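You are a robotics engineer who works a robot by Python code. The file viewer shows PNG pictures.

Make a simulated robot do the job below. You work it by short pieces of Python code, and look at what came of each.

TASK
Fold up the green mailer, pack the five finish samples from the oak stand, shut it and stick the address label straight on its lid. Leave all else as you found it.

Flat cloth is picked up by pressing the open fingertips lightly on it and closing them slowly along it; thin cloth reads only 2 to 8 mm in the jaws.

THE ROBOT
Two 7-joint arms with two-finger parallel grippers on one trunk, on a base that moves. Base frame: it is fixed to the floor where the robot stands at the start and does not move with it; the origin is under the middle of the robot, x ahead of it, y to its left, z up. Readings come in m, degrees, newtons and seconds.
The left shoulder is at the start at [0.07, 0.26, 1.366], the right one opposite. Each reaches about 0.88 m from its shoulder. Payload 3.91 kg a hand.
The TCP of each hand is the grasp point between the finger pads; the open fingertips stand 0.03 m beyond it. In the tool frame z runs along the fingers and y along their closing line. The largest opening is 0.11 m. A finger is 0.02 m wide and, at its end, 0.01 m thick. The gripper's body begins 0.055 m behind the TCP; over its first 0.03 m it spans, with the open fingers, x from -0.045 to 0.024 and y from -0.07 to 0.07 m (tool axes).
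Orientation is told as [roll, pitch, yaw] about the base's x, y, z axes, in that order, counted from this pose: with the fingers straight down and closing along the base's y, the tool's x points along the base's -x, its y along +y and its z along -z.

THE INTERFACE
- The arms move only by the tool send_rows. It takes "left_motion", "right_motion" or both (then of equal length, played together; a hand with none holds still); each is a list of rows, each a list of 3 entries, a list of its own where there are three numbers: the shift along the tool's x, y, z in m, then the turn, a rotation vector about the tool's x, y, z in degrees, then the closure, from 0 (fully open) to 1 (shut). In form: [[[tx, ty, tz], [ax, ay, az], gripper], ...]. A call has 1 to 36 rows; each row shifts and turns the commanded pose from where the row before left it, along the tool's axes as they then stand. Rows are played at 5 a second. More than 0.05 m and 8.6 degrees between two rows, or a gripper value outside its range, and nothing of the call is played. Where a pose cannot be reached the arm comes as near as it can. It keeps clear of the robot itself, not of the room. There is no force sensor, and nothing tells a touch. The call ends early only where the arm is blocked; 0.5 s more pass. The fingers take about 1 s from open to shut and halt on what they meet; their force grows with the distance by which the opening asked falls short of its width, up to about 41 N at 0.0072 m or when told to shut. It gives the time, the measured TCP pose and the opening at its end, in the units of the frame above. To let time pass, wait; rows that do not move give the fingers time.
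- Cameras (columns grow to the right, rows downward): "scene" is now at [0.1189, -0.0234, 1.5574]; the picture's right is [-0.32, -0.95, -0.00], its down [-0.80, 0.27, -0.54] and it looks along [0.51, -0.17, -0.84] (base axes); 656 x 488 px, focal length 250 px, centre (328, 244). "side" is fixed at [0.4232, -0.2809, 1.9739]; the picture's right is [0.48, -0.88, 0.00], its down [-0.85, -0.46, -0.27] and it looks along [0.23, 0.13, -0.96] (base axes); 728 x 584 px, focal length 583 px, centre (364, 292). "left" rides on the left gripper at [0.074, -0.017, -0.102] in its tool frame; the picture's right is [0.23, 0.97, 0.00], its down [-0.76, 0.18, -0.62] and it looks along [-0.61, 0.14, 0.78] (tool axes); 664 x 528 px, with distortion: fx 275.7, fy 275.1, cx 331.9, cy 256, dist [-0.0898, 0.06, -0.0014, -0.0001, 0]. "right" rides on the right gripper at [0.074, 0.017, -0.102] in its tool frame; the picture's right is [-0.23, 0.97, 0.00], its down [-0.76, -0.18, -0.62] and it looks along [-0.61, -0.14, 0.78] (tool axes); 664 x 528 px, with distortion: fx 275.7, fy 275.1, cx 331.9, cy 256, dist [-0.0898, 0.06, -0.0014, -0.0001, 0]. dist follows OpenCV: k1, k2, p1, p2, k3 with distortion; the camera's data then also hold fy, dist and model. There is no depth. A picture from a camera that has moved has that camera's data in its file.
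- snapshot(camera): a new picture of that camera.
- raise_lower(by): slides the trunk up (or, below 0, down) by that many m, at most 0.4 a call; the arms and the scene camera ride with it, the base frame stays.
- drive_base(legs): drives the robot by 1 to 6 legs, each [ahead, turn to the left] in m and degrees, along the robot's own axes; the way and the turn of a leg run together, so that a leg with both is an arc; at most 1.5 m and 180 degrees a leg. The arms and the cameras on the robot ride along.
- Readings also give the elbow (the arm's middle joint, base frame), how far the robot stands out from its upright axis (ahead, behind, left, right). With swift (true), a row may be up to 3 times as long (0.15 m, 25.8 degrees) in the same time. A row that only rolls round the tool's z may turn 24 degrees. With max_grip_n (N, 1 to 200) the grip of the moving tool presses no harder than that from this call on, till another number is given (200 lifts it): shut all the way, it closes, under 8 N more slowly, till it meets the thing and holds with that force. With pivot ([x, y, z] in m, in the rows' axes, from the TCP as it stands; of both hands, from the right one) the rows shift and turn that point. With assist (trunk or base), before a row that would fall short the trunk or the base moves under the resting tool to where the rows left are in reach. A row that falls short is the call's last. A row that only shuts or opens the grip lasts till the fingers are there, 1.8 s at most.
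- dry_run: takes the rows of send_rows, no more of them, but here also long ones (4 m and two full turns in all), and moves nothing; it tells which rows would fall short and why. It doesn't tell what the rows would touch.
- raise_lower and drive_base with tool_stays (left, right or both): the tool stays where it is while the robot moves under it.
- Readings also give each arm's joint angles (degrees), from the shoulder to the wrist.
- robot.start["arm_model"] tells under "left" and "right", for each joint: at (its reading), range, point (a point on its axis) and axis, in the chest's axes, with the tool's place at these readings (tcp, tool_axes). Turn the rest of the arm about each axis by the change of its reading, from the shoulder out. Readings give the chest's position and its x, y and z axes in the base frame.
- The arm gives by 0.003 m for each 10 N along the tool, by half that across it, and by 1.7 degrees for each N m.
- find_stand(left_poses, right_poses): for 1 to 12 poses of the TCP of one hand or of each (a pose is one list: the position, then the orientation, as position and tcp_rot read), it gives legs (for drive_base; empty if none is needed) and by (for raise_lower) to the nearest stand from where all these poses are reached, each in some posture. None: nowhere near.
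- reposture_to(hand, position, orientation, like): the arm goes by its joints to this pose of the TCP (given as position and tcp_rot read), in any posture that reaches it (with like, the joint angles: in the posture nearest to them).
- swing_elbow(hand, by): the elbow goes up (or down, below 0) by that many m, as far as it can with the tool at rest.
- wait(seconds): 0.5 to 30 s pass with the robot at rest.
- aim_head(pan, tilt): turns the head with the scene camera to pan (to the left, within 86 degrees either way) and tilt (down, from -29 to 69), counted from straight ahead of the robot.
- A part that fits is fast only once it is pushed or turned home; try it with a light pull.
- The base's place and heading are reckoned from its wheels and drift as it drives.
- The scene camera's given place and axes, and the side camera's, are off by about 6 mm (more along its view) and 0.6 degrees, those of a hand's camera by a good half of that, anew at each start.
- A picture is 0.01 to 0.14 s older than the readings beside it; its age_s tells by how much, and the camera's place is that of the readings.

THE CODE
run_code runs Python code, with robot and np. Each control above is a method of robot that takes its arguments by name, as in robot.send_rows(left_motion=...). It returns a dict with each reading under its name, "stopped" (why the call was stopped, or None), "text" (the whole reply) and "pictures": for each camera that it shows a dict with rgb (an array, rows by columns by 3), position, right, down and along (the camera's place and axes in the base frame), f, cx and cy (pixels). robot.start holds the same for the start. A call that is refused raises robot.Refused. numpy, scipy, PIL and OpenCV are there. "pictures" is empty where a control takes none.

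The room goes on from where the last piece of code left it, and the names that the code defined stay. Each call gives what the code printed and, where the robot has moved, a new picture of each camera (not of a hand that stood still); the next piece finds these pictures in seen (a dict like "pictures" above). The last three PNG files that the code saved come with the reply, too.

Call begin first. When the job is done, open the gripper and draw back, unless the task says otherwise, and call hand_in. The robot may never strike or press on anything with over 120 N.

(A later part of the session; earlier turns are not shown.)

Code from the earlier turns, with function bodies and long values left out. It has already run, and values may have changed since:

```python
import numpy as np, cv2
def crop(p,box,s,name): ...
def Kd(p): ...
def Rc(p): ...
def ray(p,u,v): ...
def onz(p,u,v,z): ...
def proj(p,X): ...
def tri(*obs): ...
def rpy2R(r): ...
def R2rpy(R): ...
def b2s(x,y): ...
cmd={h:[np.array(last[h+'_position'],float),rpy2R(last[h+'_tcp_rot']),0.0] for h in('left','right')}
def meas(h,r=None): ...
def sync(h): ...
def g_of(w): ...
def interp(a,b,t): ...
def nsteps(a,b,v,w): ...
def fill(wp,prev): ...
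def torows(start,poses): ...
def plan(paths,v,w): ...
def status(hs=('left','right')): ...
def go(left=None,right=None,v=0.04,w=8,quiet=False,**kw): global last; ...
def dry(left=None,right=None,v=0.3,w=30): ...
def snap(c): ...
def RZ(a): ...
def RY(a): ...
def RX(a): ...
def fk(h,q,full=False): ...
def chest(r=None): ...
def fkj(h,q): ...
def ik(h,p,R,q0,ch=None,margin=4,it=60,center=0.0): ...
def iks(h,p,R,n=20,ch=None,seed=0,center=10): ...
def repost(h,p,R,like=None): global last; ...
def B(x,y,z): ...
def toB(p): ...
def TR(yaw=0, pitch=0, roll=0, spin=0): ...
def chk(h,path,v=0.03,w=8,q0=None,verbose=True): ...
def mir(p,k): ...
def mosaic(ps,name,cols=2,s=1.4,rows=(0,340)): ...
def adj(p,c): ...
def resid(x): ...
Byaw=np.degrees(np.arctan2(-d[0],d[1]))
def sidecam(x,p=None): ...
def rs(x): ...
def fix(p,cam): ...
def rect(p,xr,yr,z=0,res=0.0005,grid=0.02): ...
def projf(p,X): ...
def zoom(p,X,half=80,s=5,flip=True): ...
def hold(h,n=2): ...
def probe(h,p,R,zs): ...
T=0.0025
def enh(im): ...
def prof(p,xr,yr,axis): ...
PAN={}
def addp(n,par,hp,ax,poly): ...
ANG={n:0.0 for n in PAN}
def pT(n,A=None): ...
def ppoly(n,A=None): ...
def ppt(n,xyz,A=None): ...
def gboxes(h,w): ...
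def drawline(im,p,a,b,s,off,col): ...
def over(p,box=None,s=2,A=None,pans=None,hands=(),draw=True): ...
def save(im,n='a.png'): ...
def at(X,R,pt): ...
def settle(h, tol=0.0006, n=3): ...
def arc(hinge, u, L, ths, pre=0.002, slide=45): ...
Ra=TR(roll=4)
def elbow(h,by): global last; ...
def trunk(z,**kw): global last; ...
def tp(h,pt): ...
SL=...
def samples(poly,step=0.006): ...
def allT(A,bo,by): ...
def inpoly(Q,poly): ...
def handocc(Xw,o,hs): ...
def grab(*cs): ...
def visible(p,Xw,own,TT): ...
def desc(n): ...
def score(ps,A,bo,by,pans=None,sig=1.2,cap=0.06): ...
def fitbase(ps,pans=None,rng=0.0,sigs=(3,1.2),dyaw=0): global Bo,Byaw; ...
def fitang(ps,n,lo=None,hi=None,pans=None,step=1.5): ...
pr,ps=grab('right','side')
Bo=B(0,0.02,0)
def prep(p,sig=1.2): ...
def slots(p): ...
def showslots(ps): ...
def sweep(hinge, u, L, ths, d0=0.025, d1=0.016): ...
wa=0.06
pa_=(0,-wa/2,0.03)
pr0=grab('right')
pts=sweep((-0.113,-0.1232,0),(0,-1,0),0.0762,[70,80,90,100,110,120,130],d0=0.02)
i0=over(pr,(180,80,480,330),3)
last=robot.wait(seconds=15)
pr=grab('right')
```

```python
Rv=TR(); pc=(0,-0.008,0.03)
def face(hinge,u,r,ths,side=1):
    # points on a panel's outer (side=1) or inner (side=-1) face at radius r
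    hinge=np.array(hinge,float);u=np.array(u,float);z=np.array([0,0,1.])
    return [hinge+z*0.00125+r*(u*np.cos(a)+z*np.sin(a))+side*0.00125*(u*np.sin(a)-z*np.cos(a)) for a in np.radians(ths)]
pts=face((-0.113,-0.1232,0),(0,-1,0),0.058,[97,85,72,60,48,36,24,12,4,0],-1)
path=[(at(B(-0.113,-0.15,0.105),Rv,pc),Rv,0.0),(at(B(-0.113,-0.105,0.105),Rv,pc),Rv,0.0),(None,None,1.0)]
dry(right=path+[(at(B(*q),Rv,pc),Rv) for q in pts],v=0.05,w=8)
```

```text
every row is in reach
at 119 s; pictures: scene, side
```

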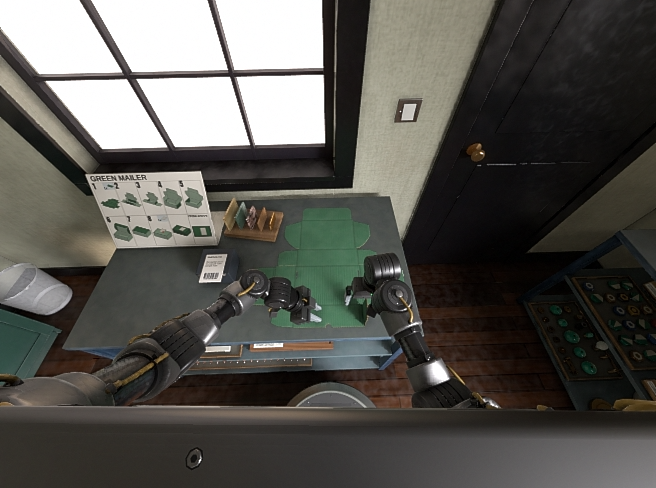

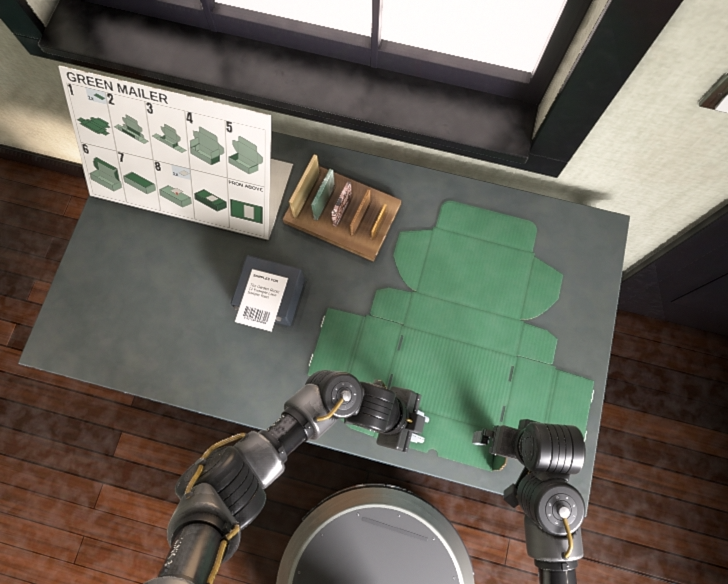

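```python
go(right=path,v=0.03,quiet=True)
go(right=[(at(B(*q),Rv,pc),Rv) for q in pts],v=0.02)
go(right=[(at(B(*q),Rv,pc),Rv) for q in pts[::-1][1:8]]+[(at(B(-0.113,-0.125,0.10),Rv,pc),Rv)],v=0.02,quiet=True)
go(right=[(None,None,0.0)],quiet=True)
pr=grab('right'); fitang([pr],'eFR',0,100); showslots([pr]); save(over(pr,(130,50,530,330),3))
```

```text
right p [ 0.5935 -0.5626  0.7936] rpy [ 0.   0.  12.3] w 0.0 err mm [ 1.4 -0.6  0.8] deg 0.3 q [6.6, -1.6, -14.9, 76.0, -1.4, -82.8, 14.7]
eFR 20.2 score 13.7 next 13.1
right [([-43.0, -120.0], [0.8, -2.0], 0.39)]
at 128 s; pictures: scene, right, side, a.png
```

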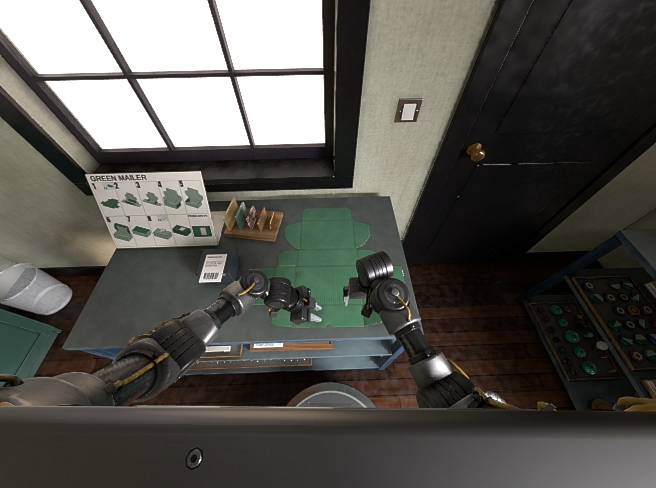

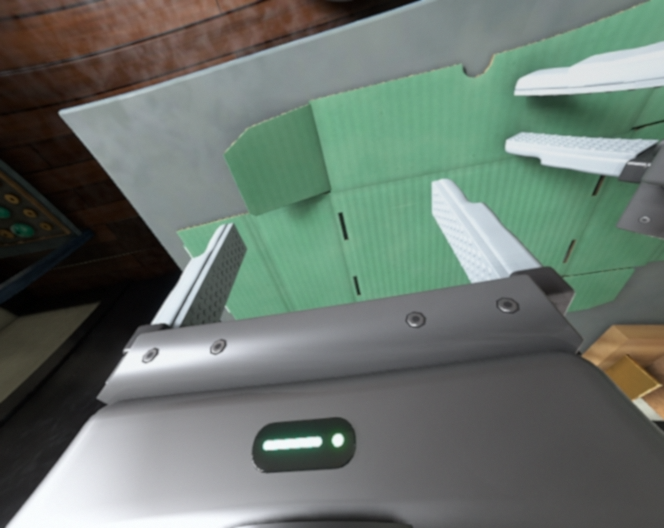

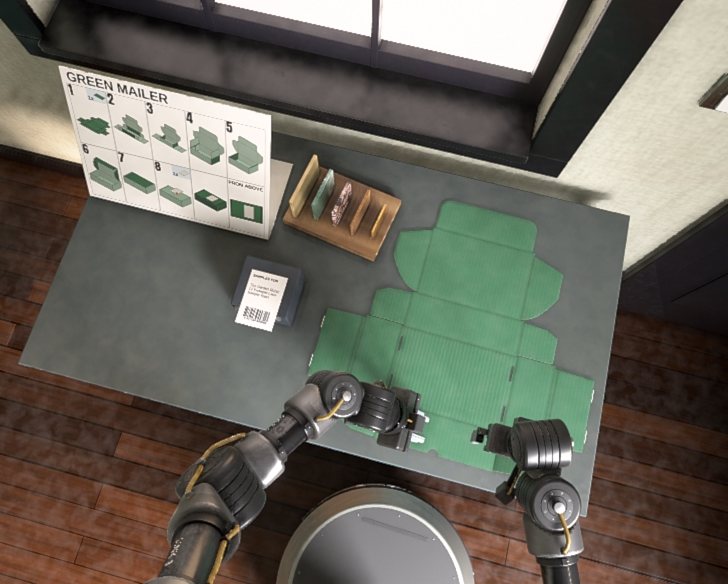

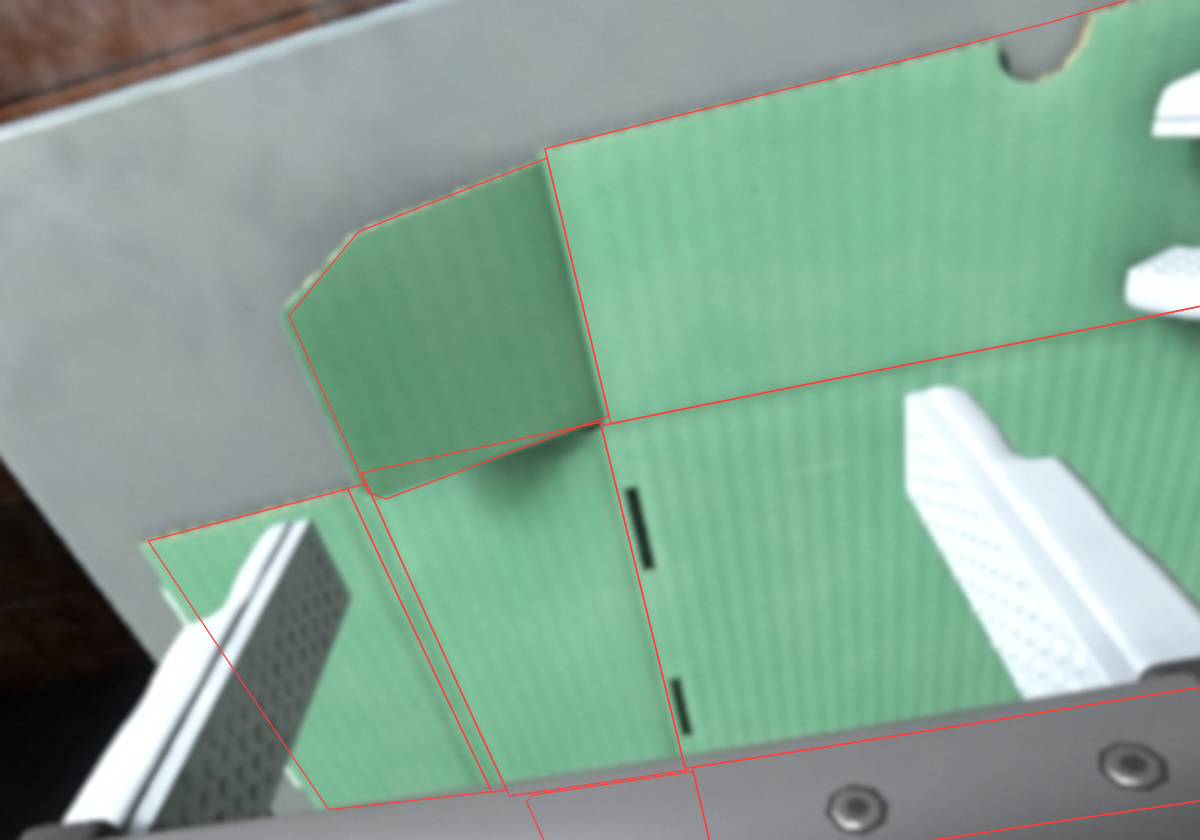

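```python
ANG['eFR']=19
def gridpts(poly,step=0.005):
    xs=np.arange(poly[:,0].min(),poly[:,0].max(),step);ys=np.arange(poly[:,1].min(),poly[:,1].max(),step)
    Q=np.array([[x,y,0.00125] for x in xs for y in ys]); return np.vstack([Q[inpoly(Q,poly)],samples(poly,0.004)[0],poly])
GP={n:gridpts(PAN[n][3]) for n in PAN}
GN=['tip+','fing+','tip-','fing-','body','block','wrist','cam']
def clear(h,p,R,w,A=None,skip=(),only=None):
    TT=allT(A or ANG,Bo,Byaw); res=[]; bs=gboxes(h,w)
    for n in (only or PAN):
        Q=(GP[n]@TT[n][0].T+TT[n][1]-p)@R
        for k,bx in enumerate(bs):
            if (n,GN[k]) in skip or (k<4 and n in skip): continue
            lo=np.array([b[0] for b in bx]);hi=np.array([b[1] for b in bx]); D=np.maximum(lo-Q,Q-hi)
            d=np.where((D<0).all(1),D.max(1),np.linalg.norm(np.maximum(D,0),axis=1)).min()-0.00125; res.append((round(float(d)*1000,1),n,GN[k]))
    for k,bx in enumerate(bs):
        if k<4 and 'table' in skip: continue
        C=np.array([[x,y,z] for x in bx[0] for y in bx[1] for z in bx[2]])@R.T+p; res.append((round(float(C[:,2].min()-Bo[2])*1000,1),'table',GN[k]))
    return sorted(res)
def fork(n,xy,d,flip,A):
    # tool pose with the fingertips' centre at flat point xy of panel n, pointing along flat direction d
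    Rp,t=allT(A,Bo,Byaw)[n]; z=np.array([d[0],d[1],0.]);z/=np.linalg.norm(z); y=np.array([0,0,flip*1.]); x=np.cross(y,z)
    R=Rp@np.array([x,y,z]).T; return at(Rp@np.array([xy[0],xy[1],0.00125])+t,R,(0,0,0.03)),R
def backpath(flip,b0,b1,ph0,xy=(0.128,-0.155),ths=(0,10,20,30,45,60,75,90,105,120,130,137)):
    out=[]
    for th in ths:
        ph=ph0*max(0,1-th/95); b=np.radians(b0+(b1-b0)*min(1,th/110)); A={**ANG,'K':th,'eKR':ph}
        out.append((*fork('eKR',xy,(-np.cos(b),np.sin(b)),flip,A),A))
    return out
print(toB(np.array(last['chest position'])))
for flip in(1,-1):
  for b0,b1 in((90,50),(100,45)):
    bp=backpath(flip,b0,b1,55)
    print(flip,b0,b1,[clear('right',p,R,0.005,A,skip=('eKR',))[0] for p,R,A in bp[::2]+bp[-1:]])
    for cz in(1.25,1.32):
        ch=(np.r_[last['chest position'][:2],cz],chest()[1])
        for q in iks('right',bp[0][0],bp[0][1],n=8,ch=ch):
            q0=q.copy();worst=0
            for i in range(1,len(bp)):
                for t in(.5,1):
                    ps=interp([*bp[i-1][:2],0],[*bp[i][:2],0],t); q,e=ik('right',ps[0],ps[1],q,ch=ch,it=25,center=3); worst=max(worst,e)
            print('   ',cz,np.round(q0),np.round(q),round(worst,4))
```

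```text
[-0.5445 -0.001   0.6643]
1 90 50 [(20.7, 'table', 'tip-'), (27.3, 'table', 'tip-'), (27.8, 'K', 'tip+'), (26.1, 'K', 'tip+'), (13.8, 'dR', 'block'), (10.7, 'dR', 'block'), (7.9, 'iR', 'body')]
    1.25 [  73.    6. -119.   22.  -40.   50.  128.] [ 45.  41. -80.  82.  -9.  10.  -3.] 0.0
1 100 45 [(19.3, 'table', 'tip-'), (26.5, 'table', 'tip-'), (28.5, 'K', 'tip+'), (26.0, 'K', 'tip+'), (6.6, 'dR', 'block'), (2.6, 'dR', 'block'), (2.6, 'dR', 'block')]
    1.25 [ 65.  18. -79.  43. -54.  12. 111.] [ 45.  42. -79.  86. -10.   1.  -3.] 0.0
    1.25 [ 52. -18.  40.  46.  47. -84. -61.] [  50.  -19.  108.   62.  -80. -103. -114.] 0.0617
    1.32 [  64.    8. -100.   23.  -38.   32.  116.] [ 45.  36. -91.  73.   2.   9.  -2.] 0.0021
    1.32 [ 45.  -7.  35.  33. -24. -72.   3.] [ 25.  -9.  51.  57. -75. -53. -88.] 0.0021
    1.32 [ 46.  -3.  29.  26. -35. -66.  15.] [ 25.  -9.  51.  57. -75. -53. -88.] 0.0021
-1 90 50 [(20.7, 'table', 'tip+'), (27.3, 'table', 'tip+'), (27.8, 'K', 'tip+'), (26.1, 'K', 'tip+'), (10.0, 'dR', 'cam'), (5.2, 'dR', 'cam'), (5.2, 'dR', 'cam')]
    1.25 [  74.    7. -120.   26.  -36.   49.  -49.] [  64.   39. -119.   82.   18.    9. -165.] 0.0
-1 100 45 [(19.3, 'table', 'tip+'), (26.5, 'table', 'tip+'), (28.5, 'K', 'tip+'), (26.0, 'K', 'tip+'), (-0.1, 'dR', 'cam'), (-0.3, 'dR', 'cam'), (-0.3, 'dR', 'cam')]
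    1.25 [ 70.  19. -94.  48. -44.  19. -58.] [  64.   40. -118.   86.   15.    1. -166.] 0.0
    1.25 [ 60.  14. -52.  33. -66.  -5. -88.] [  64.   40. -117.   86.   15.    1. -166.] 0.0
    1.25 [ 65.  17. -75.  41. -56.  10. -72.] [  64.   40. -117.   86.   15.    1. -166.] 0.0
    1.32 [  65.    9. -105.   27.  -34.   32.  -59.] [  58.   32. -123.   71.   24.    6. -163.] 0.0022
    1.32 [  50.    1.   19.   16.  -42.  -55. -155.] [  58.   32. -123.   71.   24.    6. -163.] 0.0231
at 128 s; pictures: none, as the robot has not moved
```

```python
Rh=TR(yaw=-90,pitch=30); ph_=(0.01,0,0.03)
go(left=[(at(B(-0.113,0.04,0.03),Rh,ph_),Rh)],quiet=True)
Ra=TR(roll=4); wa=0.07; pa_=(0,-wa/2,0.03)
Lp=[(at(B(0.05,0.08,0.14),Rh,ph_),TR(yaw=-70,pitch=40))]; Rp=[(at(B(0.08,-0.2,0.14),Ra,pa_),TR(pitch=15))]
go(Lp,Rp,quiet=True)
trunk(1.35)
go([(at(B(0.08,0.08,0.14),Rh,ph_),TR(yaw=-70,pitch=40))],[(at(B(0.118,-0.205,0.13),Ra,pa_),TR(pitch=15))],quiet=True)
trunk(1.29)
pr,pl,ps=grab('right','left','side'); fitbase([ps],sigs=(2,1)); showslots([pr,pl,ps])
Rh=TR(yaw=-70,pitch=40)
Lh=[(at(B(0.118,0.04,0.02),Rh,ph_),Rh,g_of(0.03))]
def larc(hinge,u,L,ths,pre=0.004):
    hinge=np.array(hinge,float);u=np.array(u,float)
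    return [hinge+(L-pre-0.001*min(t,45)/45)*(u*np.cos(np.radians(t))+np.array([0,0,np.sin(np.radians(t))]))+np.array([0,0,0.0001]) for t in ths]
full=[(at(B(0.118,-0.206,0.02),Ra,pa_),Ra,g_of(wa))]+[(at(B(*q),Ra,pa_),Ra) for q in larc((0.118,-0.1232,0),(0,-1,0),0.0758,range(0,71,10))]
chk('right',full); chk('left',Lh); dry(right=full,v=0.05,w=8); dry(left=Lh,v=0.05,w=8); status()
```

```text
None [0.1363, -0.483, 1.352]
None [0.1347, -0.4833, 1.2887]
base moved mm [ 1.8 -0.5] deg -0.08 -> [ 0.6683 -0.3692  0.7603] 11.96
right []
left [([-43.0, -120.0], [-3.5, -1.0], 0.61), ([43.0, -120.0], [-3.5, -2.3], 0.64)]
side [([-43.0, 120.0], [-1.8, -0.7], 0.72), ([-43.0, -120.0], [-2.3, -1.0], 0.7), ([43.0, -120.0], [-2.3, -1.0], 0.71)]
right worst 0.0 [ 48. -11.  -3.  43. -18. -92.  26.]
left worst 0.0 [ 51.   8. -41.  37. -56. -15.  15.]
every row is in reach
every row is in reach
left p [ 0.7288 -0.268   0.8688] rpy [  0.  -40.  -57.8] w 0.0303 err mm [0. 0. 0.] deg 0.0 q [42.9, 14.9, -28.4, 64.4, -71.2, -27.8, 28.2]
right p [ 0.8181 -0.5151  0.8612] rpy [  0.1 -15.   11.9] w 0.1094 err mm [0. 0. 0.] deg 0.0 q [35.8, -4.6, -11.3, 67.8, -0.8, -89.0, 11.7]
at 135 s; pictures: scene, right, left, side
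```

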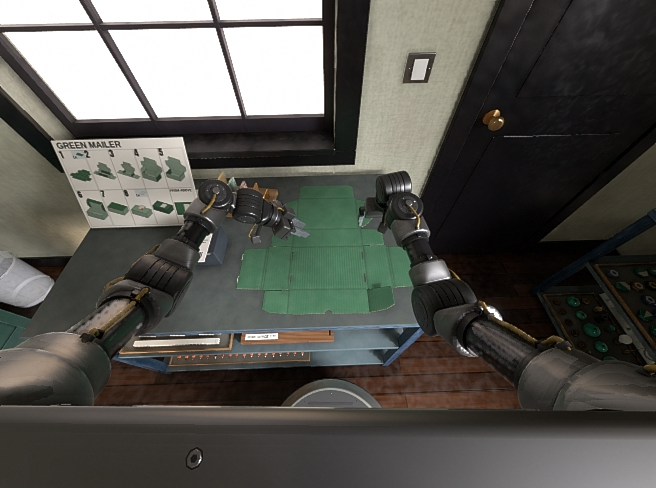

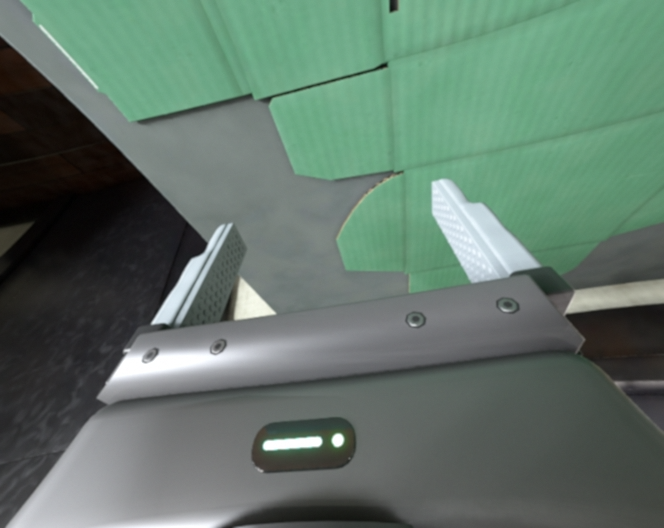

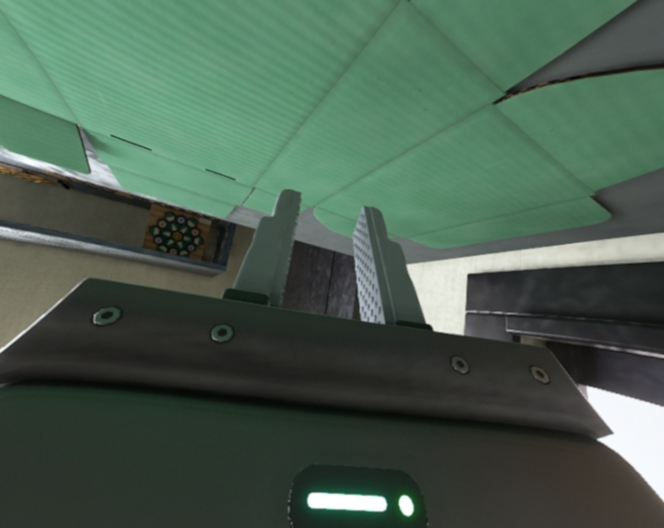

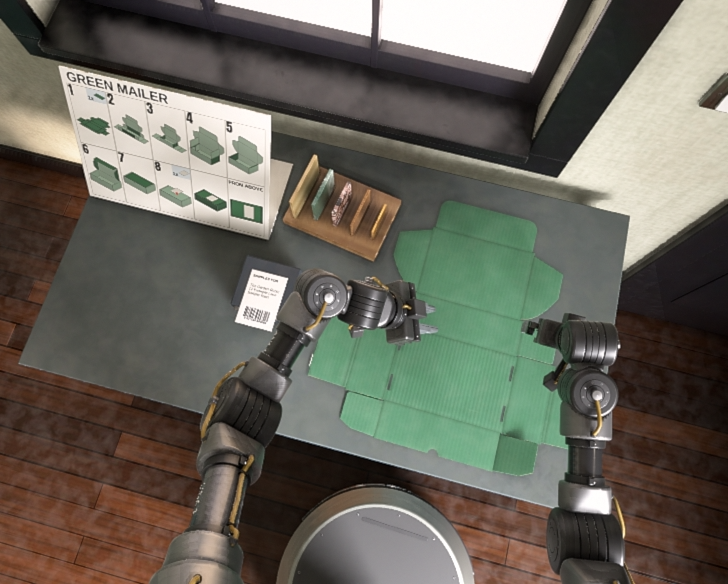

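```python
def fixslots(ps,yaw=True):
    global Bo,Byaw
    S_=[(a,b) for p in ps for a,b,c in slots(p) if c<0.85]
    if not S_: print('no slots'); return
    a=np.array([x for x,y in S_]);b=np.array([y for x,y in S_]); th=0
    ac=a-a.mean(0);bc=b-b.mean(0)
    if yaw and np.ptp(a[:,1])>0.1: th=np.arctan2((ac[:,0]*bc[:,1]-ac[:,1]*bc[:,0]).sum(),(ac*bc).sum())
    t=b.mean(0)-RZ(np.degrees(th))[:2,:2]@a.mean(0); Bo=B(t[0],t[1],0); Byaw+=np.degrees(th); print('slots',len(S_),'shift',np.round(t*1000,1),round(np.degrees(th),2),Bo,round(Byaw,2))
fixslots([ps])
def press(h,xy,R,pt=(0.01,0,0.03),w=0.03,depth=0.004,z0=0.02):
    go(**{h:[(at(B(*xy,z0),R,pt),R,g_of(w)),(at(B(*xy,0.007),R,pt),R)]},quiet=True,v=0.03)
    go(**{h:[(at(B(*xy,T-depth),R,pt),R)]},v=0.005,quiet=True); print('press',h,tp(h,pt))
def edgelift(h,hinge,u,L,R,pt,w,ths,pre=0.004):
    hinge=np.array(hinge,float);u=np.array(u,float); P_=lambda r,z:(at(B(*(hinge+u*r+[0,0,z])),R,pt),R)
    go(**{h:[(*P_(L+0.007,0.02),g_of(w)),(None,None,None),P_(L+0.007,0.004)]},v=0.03,quiet=True)
    go(**{h:[P_(L+0.006,-0.0015),P_(L+0.002,-0.001),P_(L-pre,-0.001)]},v=0.003,quiet=True); m=tp(h,pt)-hinge; print('at edge r,z',m@u,m[2],'L',L,last[h+'_gripper_width'])
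    go(**{h:[(at(B(*q),R,pt),R) for q in larc(hinge,u,L,ths,pre)]},v=0.02,quiet=True); m=tp(h,pt)-hinge; print('end r',np.hypot(m@u,m[2]),'th',np.degrees(np.arctan2(m[2],m@u)))
Rh=TR(yaw=-70,pitch=40);Ra=TR(roll=4)
press('left',(0.118,0.04),Rh)
edgelift('right',(0.118,-0.1232,0),(0,-1,0),0.0758,Ra,pa_,wa,[2,5,9,15,22,30,38,46,54,62,70])
pr0=grab('right')
p0=cmd['right'][0]; go(right=[(p0+RZ(Byaw)@np.array([0,-0.012,0.006]),None),(p0+RZ(Byaw)@np.array([0,-0.03,0.02]),None,0.0)],v=0.012,quiet=True)
pr=grab('right'); showslots([pr]); fitang([pr],'eKR',0,90); save(np.hstack([over(pr0,(180,30,480,330),3,A={**ANG,'eKR':70}),over(pr,(180,30,480,330),3)]))
```

```text
slots 3 shift [-2.  -0.9] -0.12 [ 0.6666 -0.3705  0.7603] 11.84
press left [0.1162 0.0405 0.0018]
at edge r,z 0.07609207383571603 0.0009192571636240653 L 0.0758 0.0713
end r 0.07001969394269093 th 72.88023704076369
right [([43.0, -120.0], [1.2, 1.3], 0.31)]
eKR 18.4 score 17.0 next 10.5
at 144 s; pictures: scene, right, left, side, a.png
```

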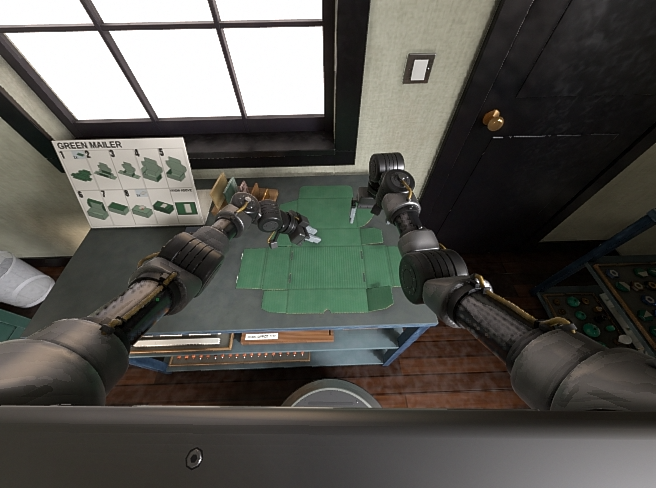

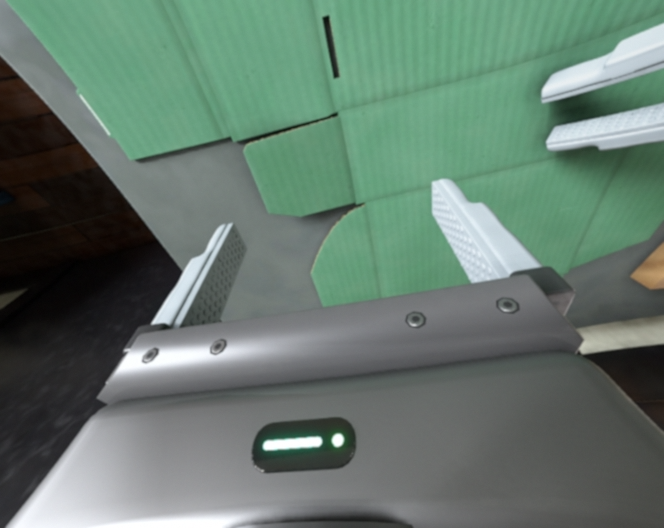

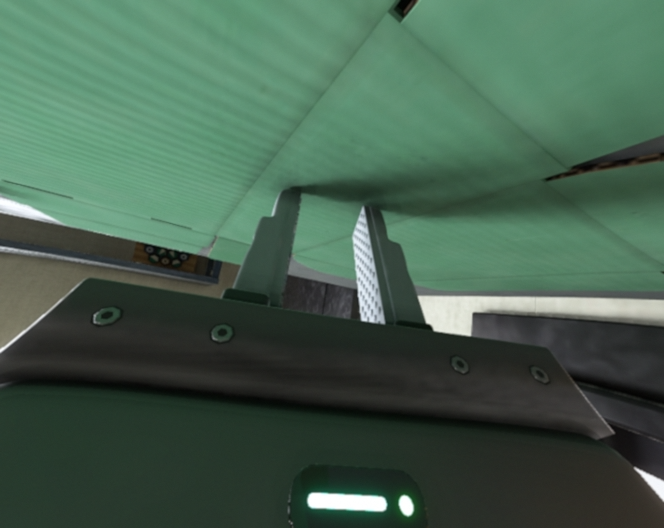

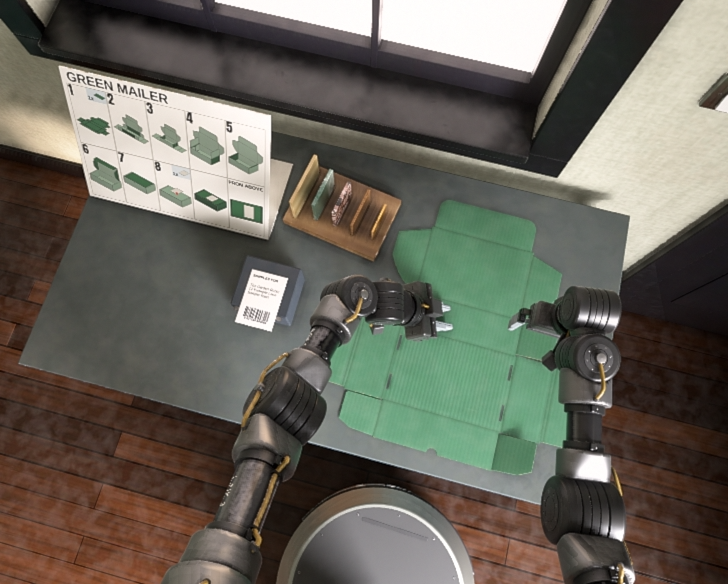

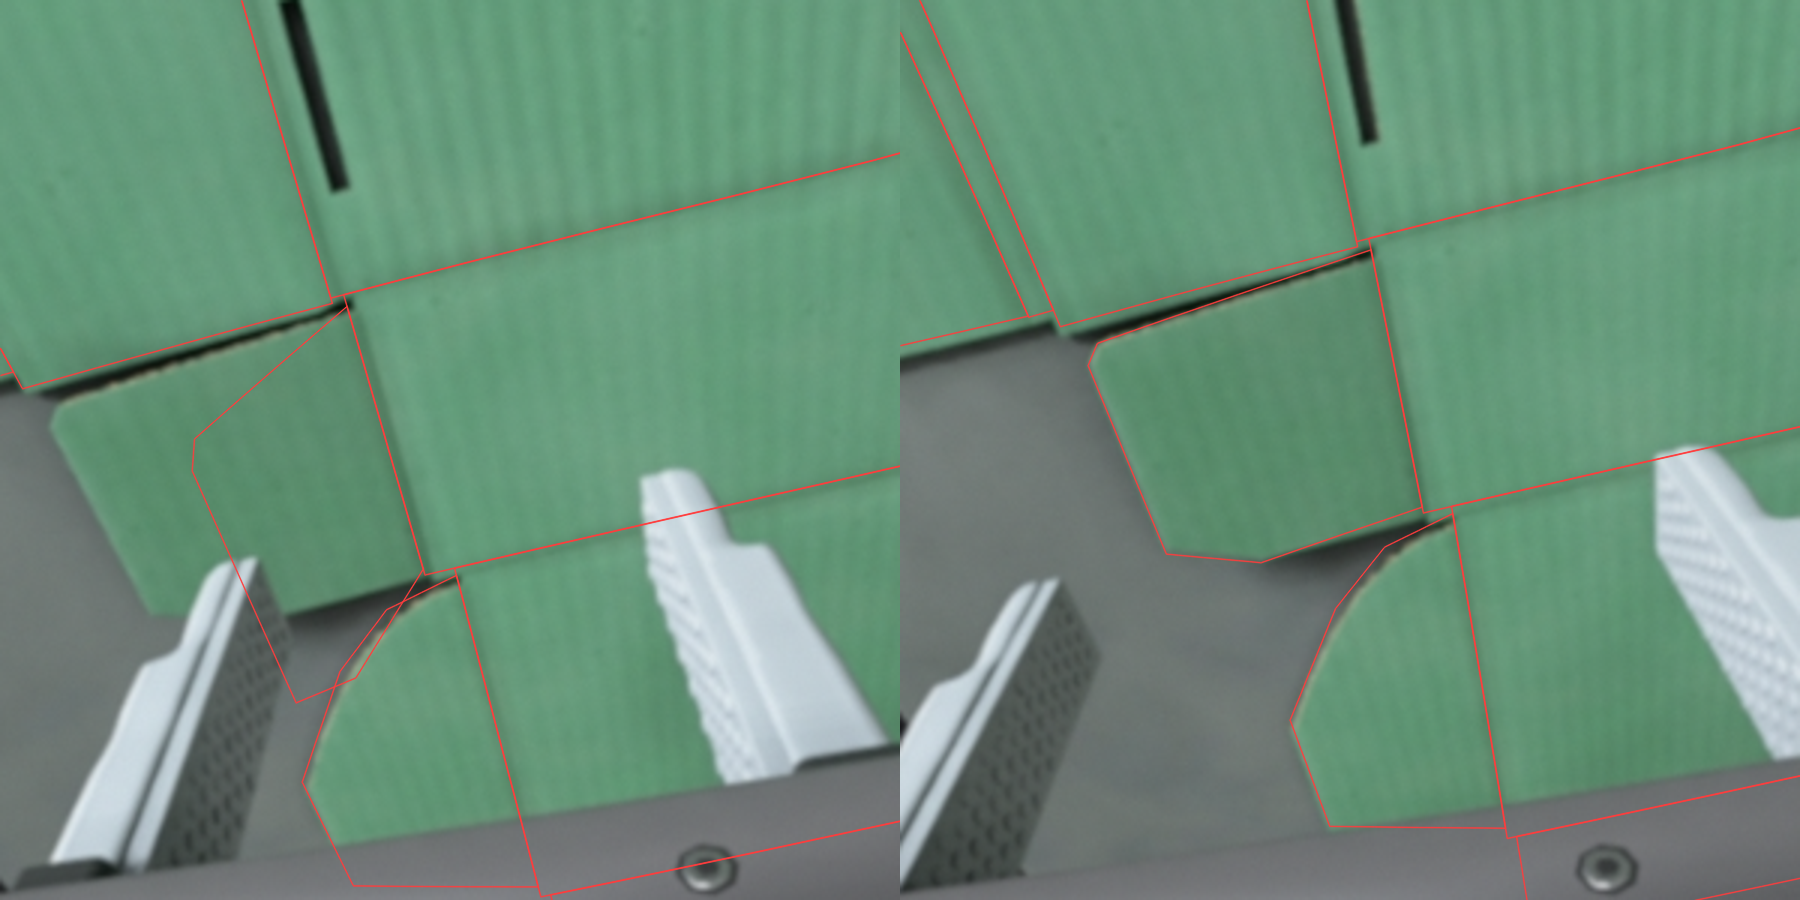

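```python
fixslots([pr])
wa=0.09; pa_=(0,-wa/2,0.03)
pts=sweep((0.118,-0.1232,0),(0,-1,0),0.0762,[18,24,31,39,48,58,68,79,90],d0=0.021,d1=0.012)
go(right=[(at(B(*(pts[0]+[0,-0.009,0.04])),Ra,pa_),Ra,g_of(wa)),(None,None,None),(at(B(*(pts[0]+[0,-0.009,0])),Ra,pa_),Ra)],v=0.02,quiet=True)
go(right=[(at(B(*q),Ra,pa_),Ra) for q in pts],v=0.02)
pr0=grab('right')
go(right=[(at(B(0.118,-0.18,0.062),Ra,pa_),Ra),(at(B(0.118,-0.18,0.10),Ra,pa_),Ra,0.0)],v=0.015,quiet=True)
pr=grab('right'); showslots([pr]); fitang([pr],'eKR',0,90); save(np.hstack([over(pr0,(180,30,480,330),3,A={**ANG,'eKR':90}),over(pr,(180,30,480,330),3)]))
```

```text
slots 1 shift [1.2 1.3] 0.0 [ 0.6675 -0.369   0.7603] 11.84
right p [ 0.8001 -0.4238  0.8584] rpy [ 3.8 -0.1 11.9] w 0.0897 err mm [ 0.2  1.8 -0.4] deg 0.2 q [49.3, -14.5, -7.3, 39.9, 1.8, -89.7, 12.6]
right [([43.0, -120.0], [-0.0, 1.3], 0.32)]
eKR 57.0 score 20.4 next 8.9
at 150 s; pictures: scene, right, side, a.png
```

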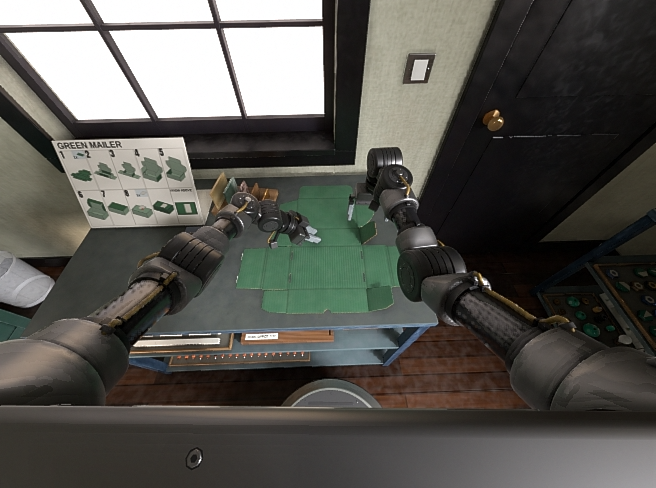

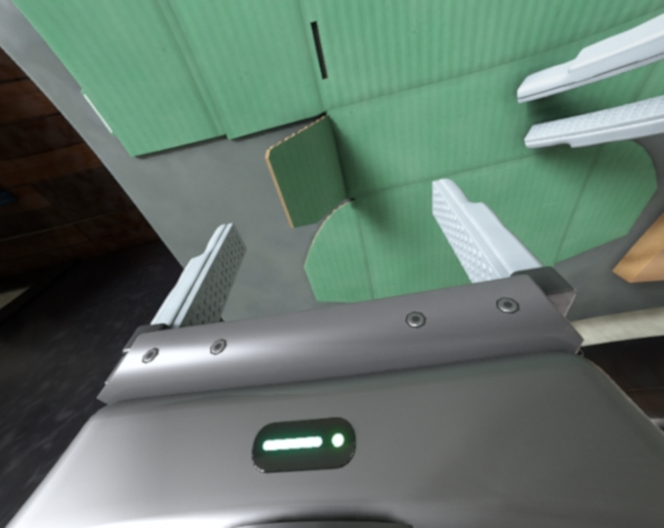

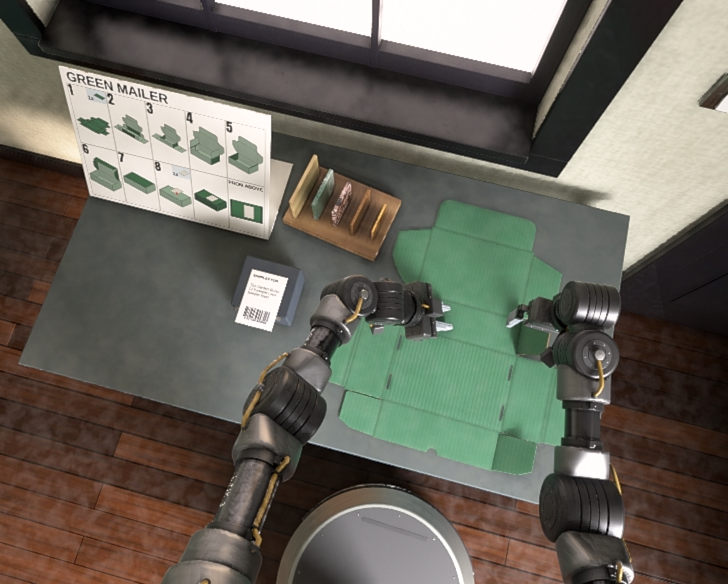

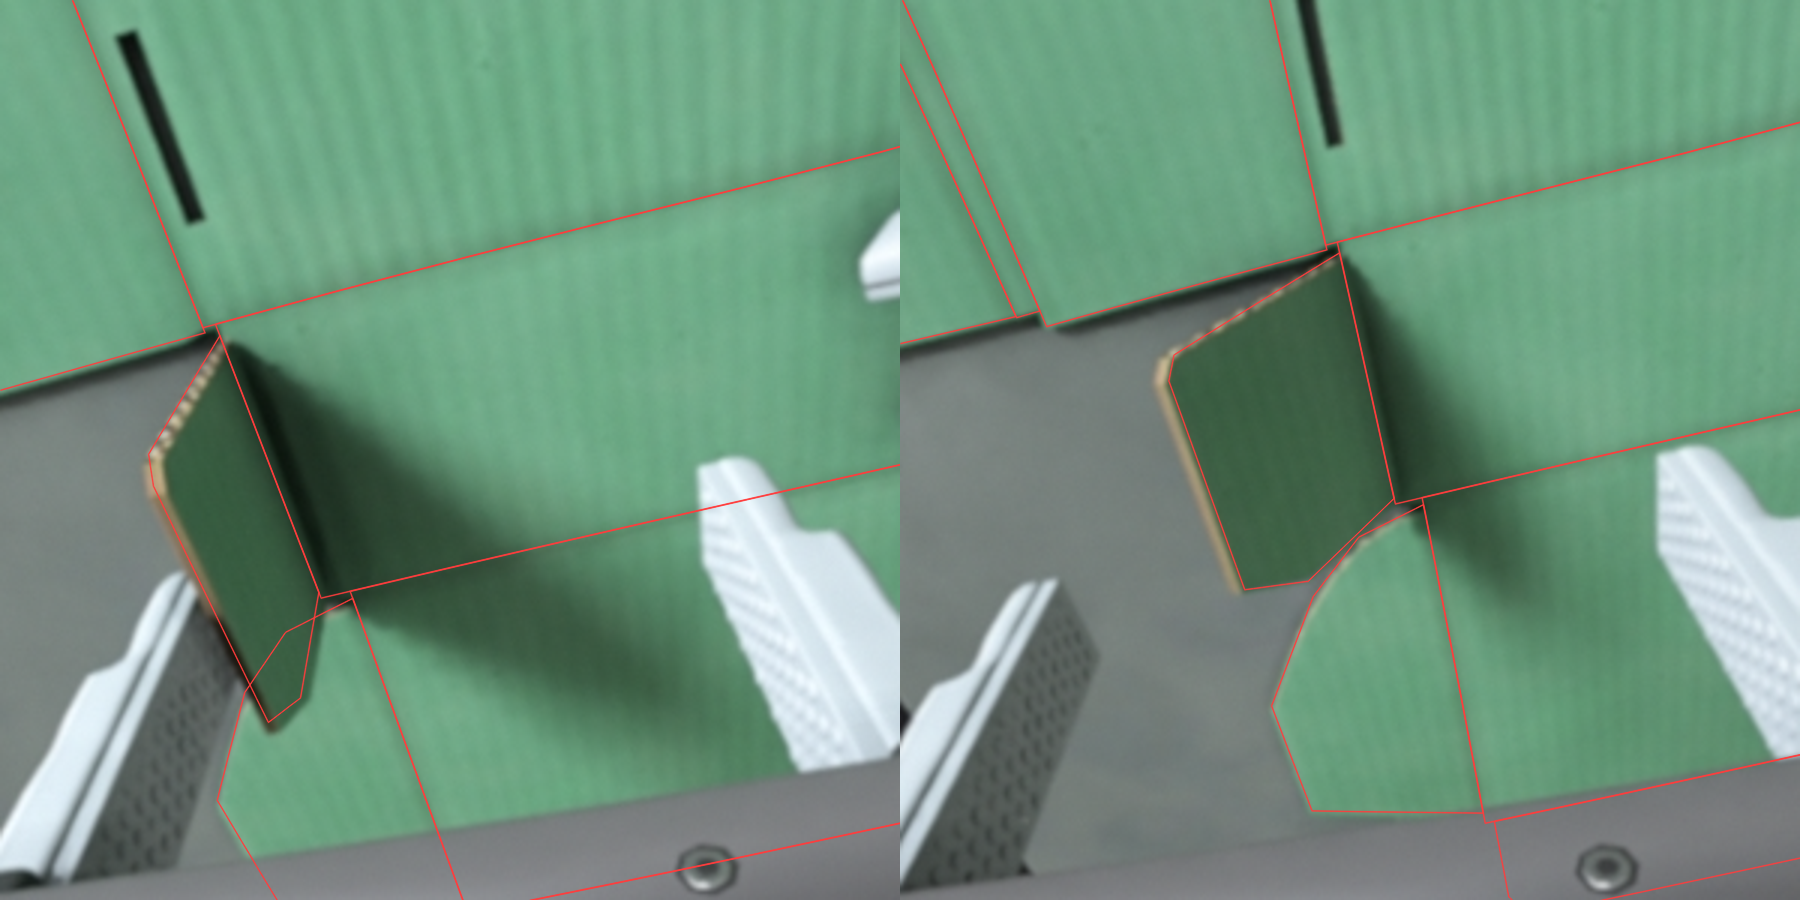

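```python
ANG['eKR']=56
Rh=TR(yaw=-70,pitch=40)
go(left=[(at(B(0.118,0.04,0.03),Rh,ph_),Rh),(at(B(0.0,0.03,0.09),Rh,ph_),Rh,g_of(0.06))],right=[(at(B(0.118,-0.18,0.11),Ra,pa_),Ra),(at(B(0.118,-0.22,0.15),Ra,pa_),TR(roll=20),g_of(0.04))],quiet=True)
trunk(1.24)
def kp(th,ph,b,xy=(0.128,-0.155),back=0.0):
    b=np.radians(b);A={**ANG,'K':th,'eKR':ph}; p,R=fork('eKR',xy,(-np.cos(b),np.sin(b)),1,A); return p-R[:,2]*back,R,A
K1=[(0,56,85),(0,45,85),(0,35,85),(8,34,85),(16,32,85),(24,30,85),(32,27,85),(41,23,85),(50,20,85)]
K2=[(58,16,78),(66,12,71),(74,8,64),(82,4,57),(90,0,50)]
K3=[(98,0,50),(106,0,50),(114,0,50),(122,0,50),(130,0,50),(137,0,50)]
for k in K1+K2+K3:
    p,R,A=kp(*k); print(k,clear('right',p,R,0.004,A,skip=('eKR',))[:2])
pre=kp(0,56,85,back=0.07)
path=[pre[:2]]+[kp(*k)[:2] for k in K1+K2+K3]
chk('right',path); dry(right=path,v=0.1,w=14); status()
```

```text
None [0.1346, -0.4839, 1.2412]
(0, 56, 85) [(20.7, 'table', 'tip-'), (28.0, 'table', 'tip+')]
(0, 45, 85) [(15.3, 'table', 'tip-'), (24.5, 'table', 'tip+')]
(0, 35, 85) [(10.0, 'table', 'tip-'), (13.6, 'table', 'body')]
(8, 34, 85) [(15.4, 'table', 'tip-'), (17.7, 'table', 'body')]
(16, 32, 85) [(17.0, 'table', 'body'), (19.1, 'table', 'tip-')]
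(24, 30, 85) [(16.3, 'table', 'body'), (22.4, 'table', 'tip-')]
(32, 27, 85) [(13.8, 'table', 'body'), (25.0, 'table', 'tip-')]
(41, 23, 85) [(10.9, 'table', 'body'), (23.9, 'iR', 'wrist')]
(50, 20, 85) [(8.3, 'iR', 'cam'), (10.4, 'table', 'cam')]
(58, 16, 78) [(8.4, 'iR', 'cam'), (10.8, 'table', 'cam')]
(66, 12, 71) [(15.6, 'table', 'cam'), (16.6, 'iR', 'cam')]
(74, 8, 64) [(25.0, 'table', 'cam'), (26.2, 'K', 'tip+')]
(82, 4, 57) [(22.5, 'dR', 'block'), (25.2, 'K', 'tip+')]
(90, 0, 50) [(10.7, 'dR', 'block'), (24.2, 'K', 'tip+')]
(98, 0, 50) [(10.7, 'dR', 'block'), (24.2, 'K', 'tip+')]
(106, 0, 50) [(10.7, 'dR', 'block'), (24.2, 'K', 'tip+')]
(114, 0, 50) [(10.7, 'dR', 'block'), (24.2, 'K', 'tip+')]
(122, 0, 50) [(10.7, 'dR', 'block'), (24.2, 'K', 'tip+')]
(130, 0, 50) [(10.7, 'dR', 'block'), (20.6, 'iR', 'body')]
(137, 0, 50) [(7.9, 'iR', 'body'), (10.3, 'table', 'body')]
right worst 0.1243 [  55.  -19.  119.   64.  -80. -111. -119.]
right hand would fall short: row 4, 5, 6, 20, 21, 22 (row 4: the arm is stretched; short by 0.004 m and 3.0 degrees; another posture of the arm reaches the last pose; with assist the robot looks for a place from which the rows are in reach)
left p [ 0.6548 -0.3293  0.8332] rpy [ -0.2 -39.7 -58. ] w 0.0603 err mm [0. 0. 0.] deg 0.0 q [35.2, 16.7, -33.5, 88.9, -73.8, -33.6, 47.3]
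right p [ 0.8201 -0.5179  0.8957] rpy [19.8 -0.2 11.9] w 0.0405 err mm [0. 0. 0.] deg 0.0 q [58.4, -7.3, 38.7, 37.3, -77.0, -107.2, 60.5]
at 154 s; pictures: scene, right, left, side
```

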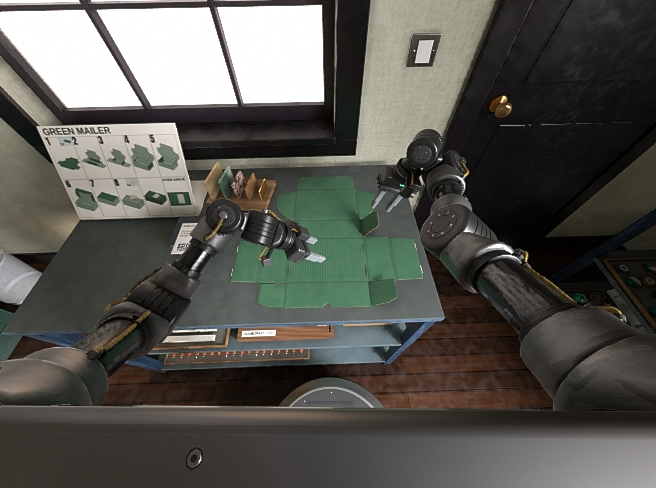

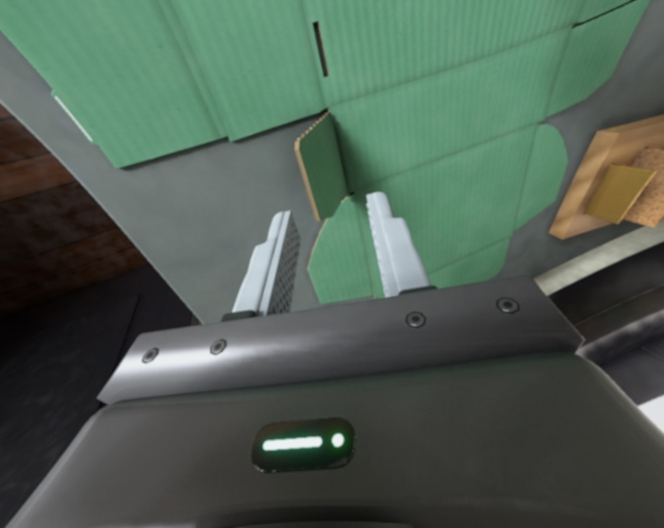

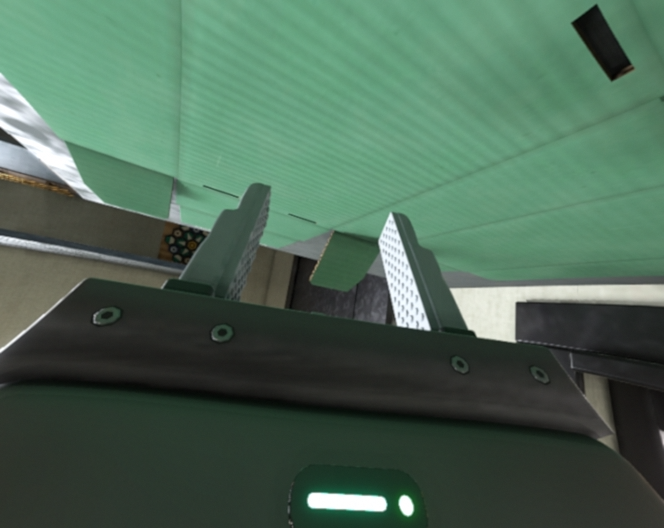

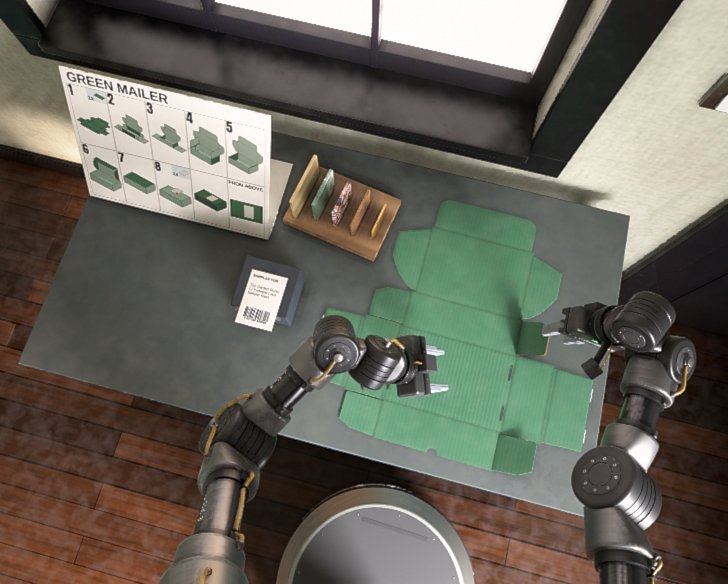

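```python
pf=B(0.05,-0.32,0.19); Rf=TR(roll=42,yaw=-10)
go(right=[(pf,TR(roll=25))],quiet=True)
qs=iks('right',pf,Rf,n=20)
for q in qs: print(np.round(q),toB(chest()[1]@fk('right',q,True)[2][3]+chest()[0]))
q,e=ik('right',pf,Rf,[65,40,-100,60,-40,20,100],center=5); print(q,e)
if e<1e-3: repost('right',pf,Rf,q)
chk('right',path); dry(right=path,v=0.1,w=14)
```

```text
[ 78.  49. -84.  75. -59.  28. 129.] [-0.2208 -0.5358  0.4271]
[ 77.3933  49.0492 -83.5032  75.2261 -59.9152  27.1893 128.7752] 4.642637997334552e-08
None
right p [ 0.7827 -0.6711  0.9497] rpy [42.1  0.1  1.7] w 0.0405 err mm [0. 0. 0.] deg 0.0 q [74.8, 48.7, -78.5, 74.6, -63.2, 25.2, 127.0]
right worst 0.1095 [ 47.  42. -84.  84.  -7.   9.  -1.]
right hand would fall short: row 4, 5, 6 (row 4: the arm is stretched; short by 0.003 m and 3.0 degrees; another posture of the arm reaches the last pose; with assist the robot looks for a place from which the rows are in reach)
at 160 s; pictures: scene, right, side
```

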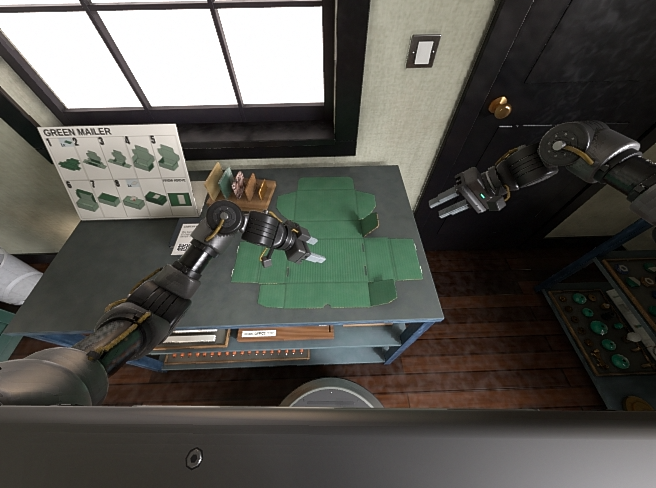

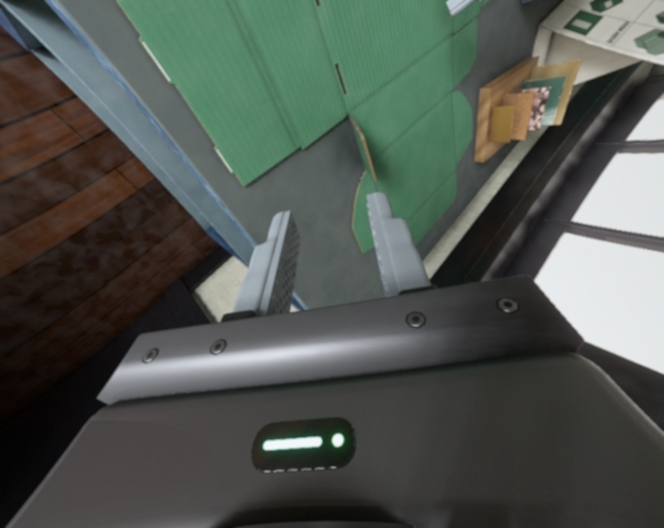

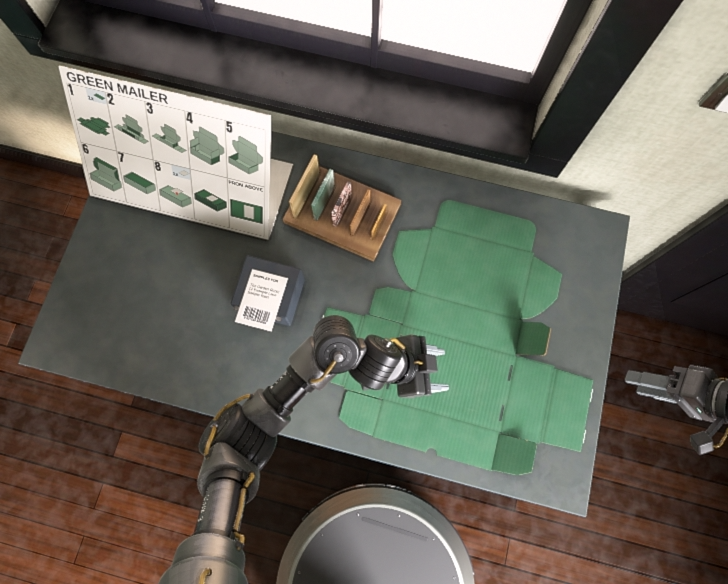

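```python
Rh=TR(yaw=-60,pitch=35)
press('left',(0.02,0.03),Rh,w=0.08,z0=0.03)
go(left=[(cmd['left'][0]+RZ(Byaw)@np.array([-0.05,0,0]),None)],v=0.01)
Bo=B(-0.05,0,0)
ps,pr,pl=grab('side','right','left'); fitbase([ps],sigs=(2,1)); fixslots([ps]); showslots([pr,pl]); fitang([pr,ps],'eKR')
save(over(ps,(290,180,660,520),3),'b.png')
pre=kp(0,56,85,back=0.07)
path=[pre[:2]]+[kp(*k)[:2] for k in K1+K2+K3]
chk('right',path); dry(right=path,v=0.1,w=14)
```

```text
press left [0.0203 0.0289 0.0024]
left p [ 0.6272 -0.3396  0.7934] rpy [  0.3 -35.7 -48. ] w 0.0806 err mm [ 1.2 -0.5  4.3] deg 0.8 q [29.9, 17.6, -39.4, 94.0, -64.8, -43.5, 53.8]
base moved mm [21.5  0.6] deg 0.41 -> [ 0.6395 -0.3743  0.7603] 12.25
slots 2 shift [-1.3 -0.9] 0.0 [ 0.6384 -0.3754  0.7603] 12.25
right [([43.0, -120.0], [-0.3, -0.5], 0.63)]
left [([43.0, 120.0], [-3.5, 2.5], 0.21), ([43.0, -120.0], [-0.8, -1.0], 0.77)]
eKR 54.9 score 38.6 next 16.2
right worst 0.0003 [ 44.  45. -81.  89.  -8.   7.  -3.]
every row is in reach
at 163 s; pictures: scene, left, side, b.png
```

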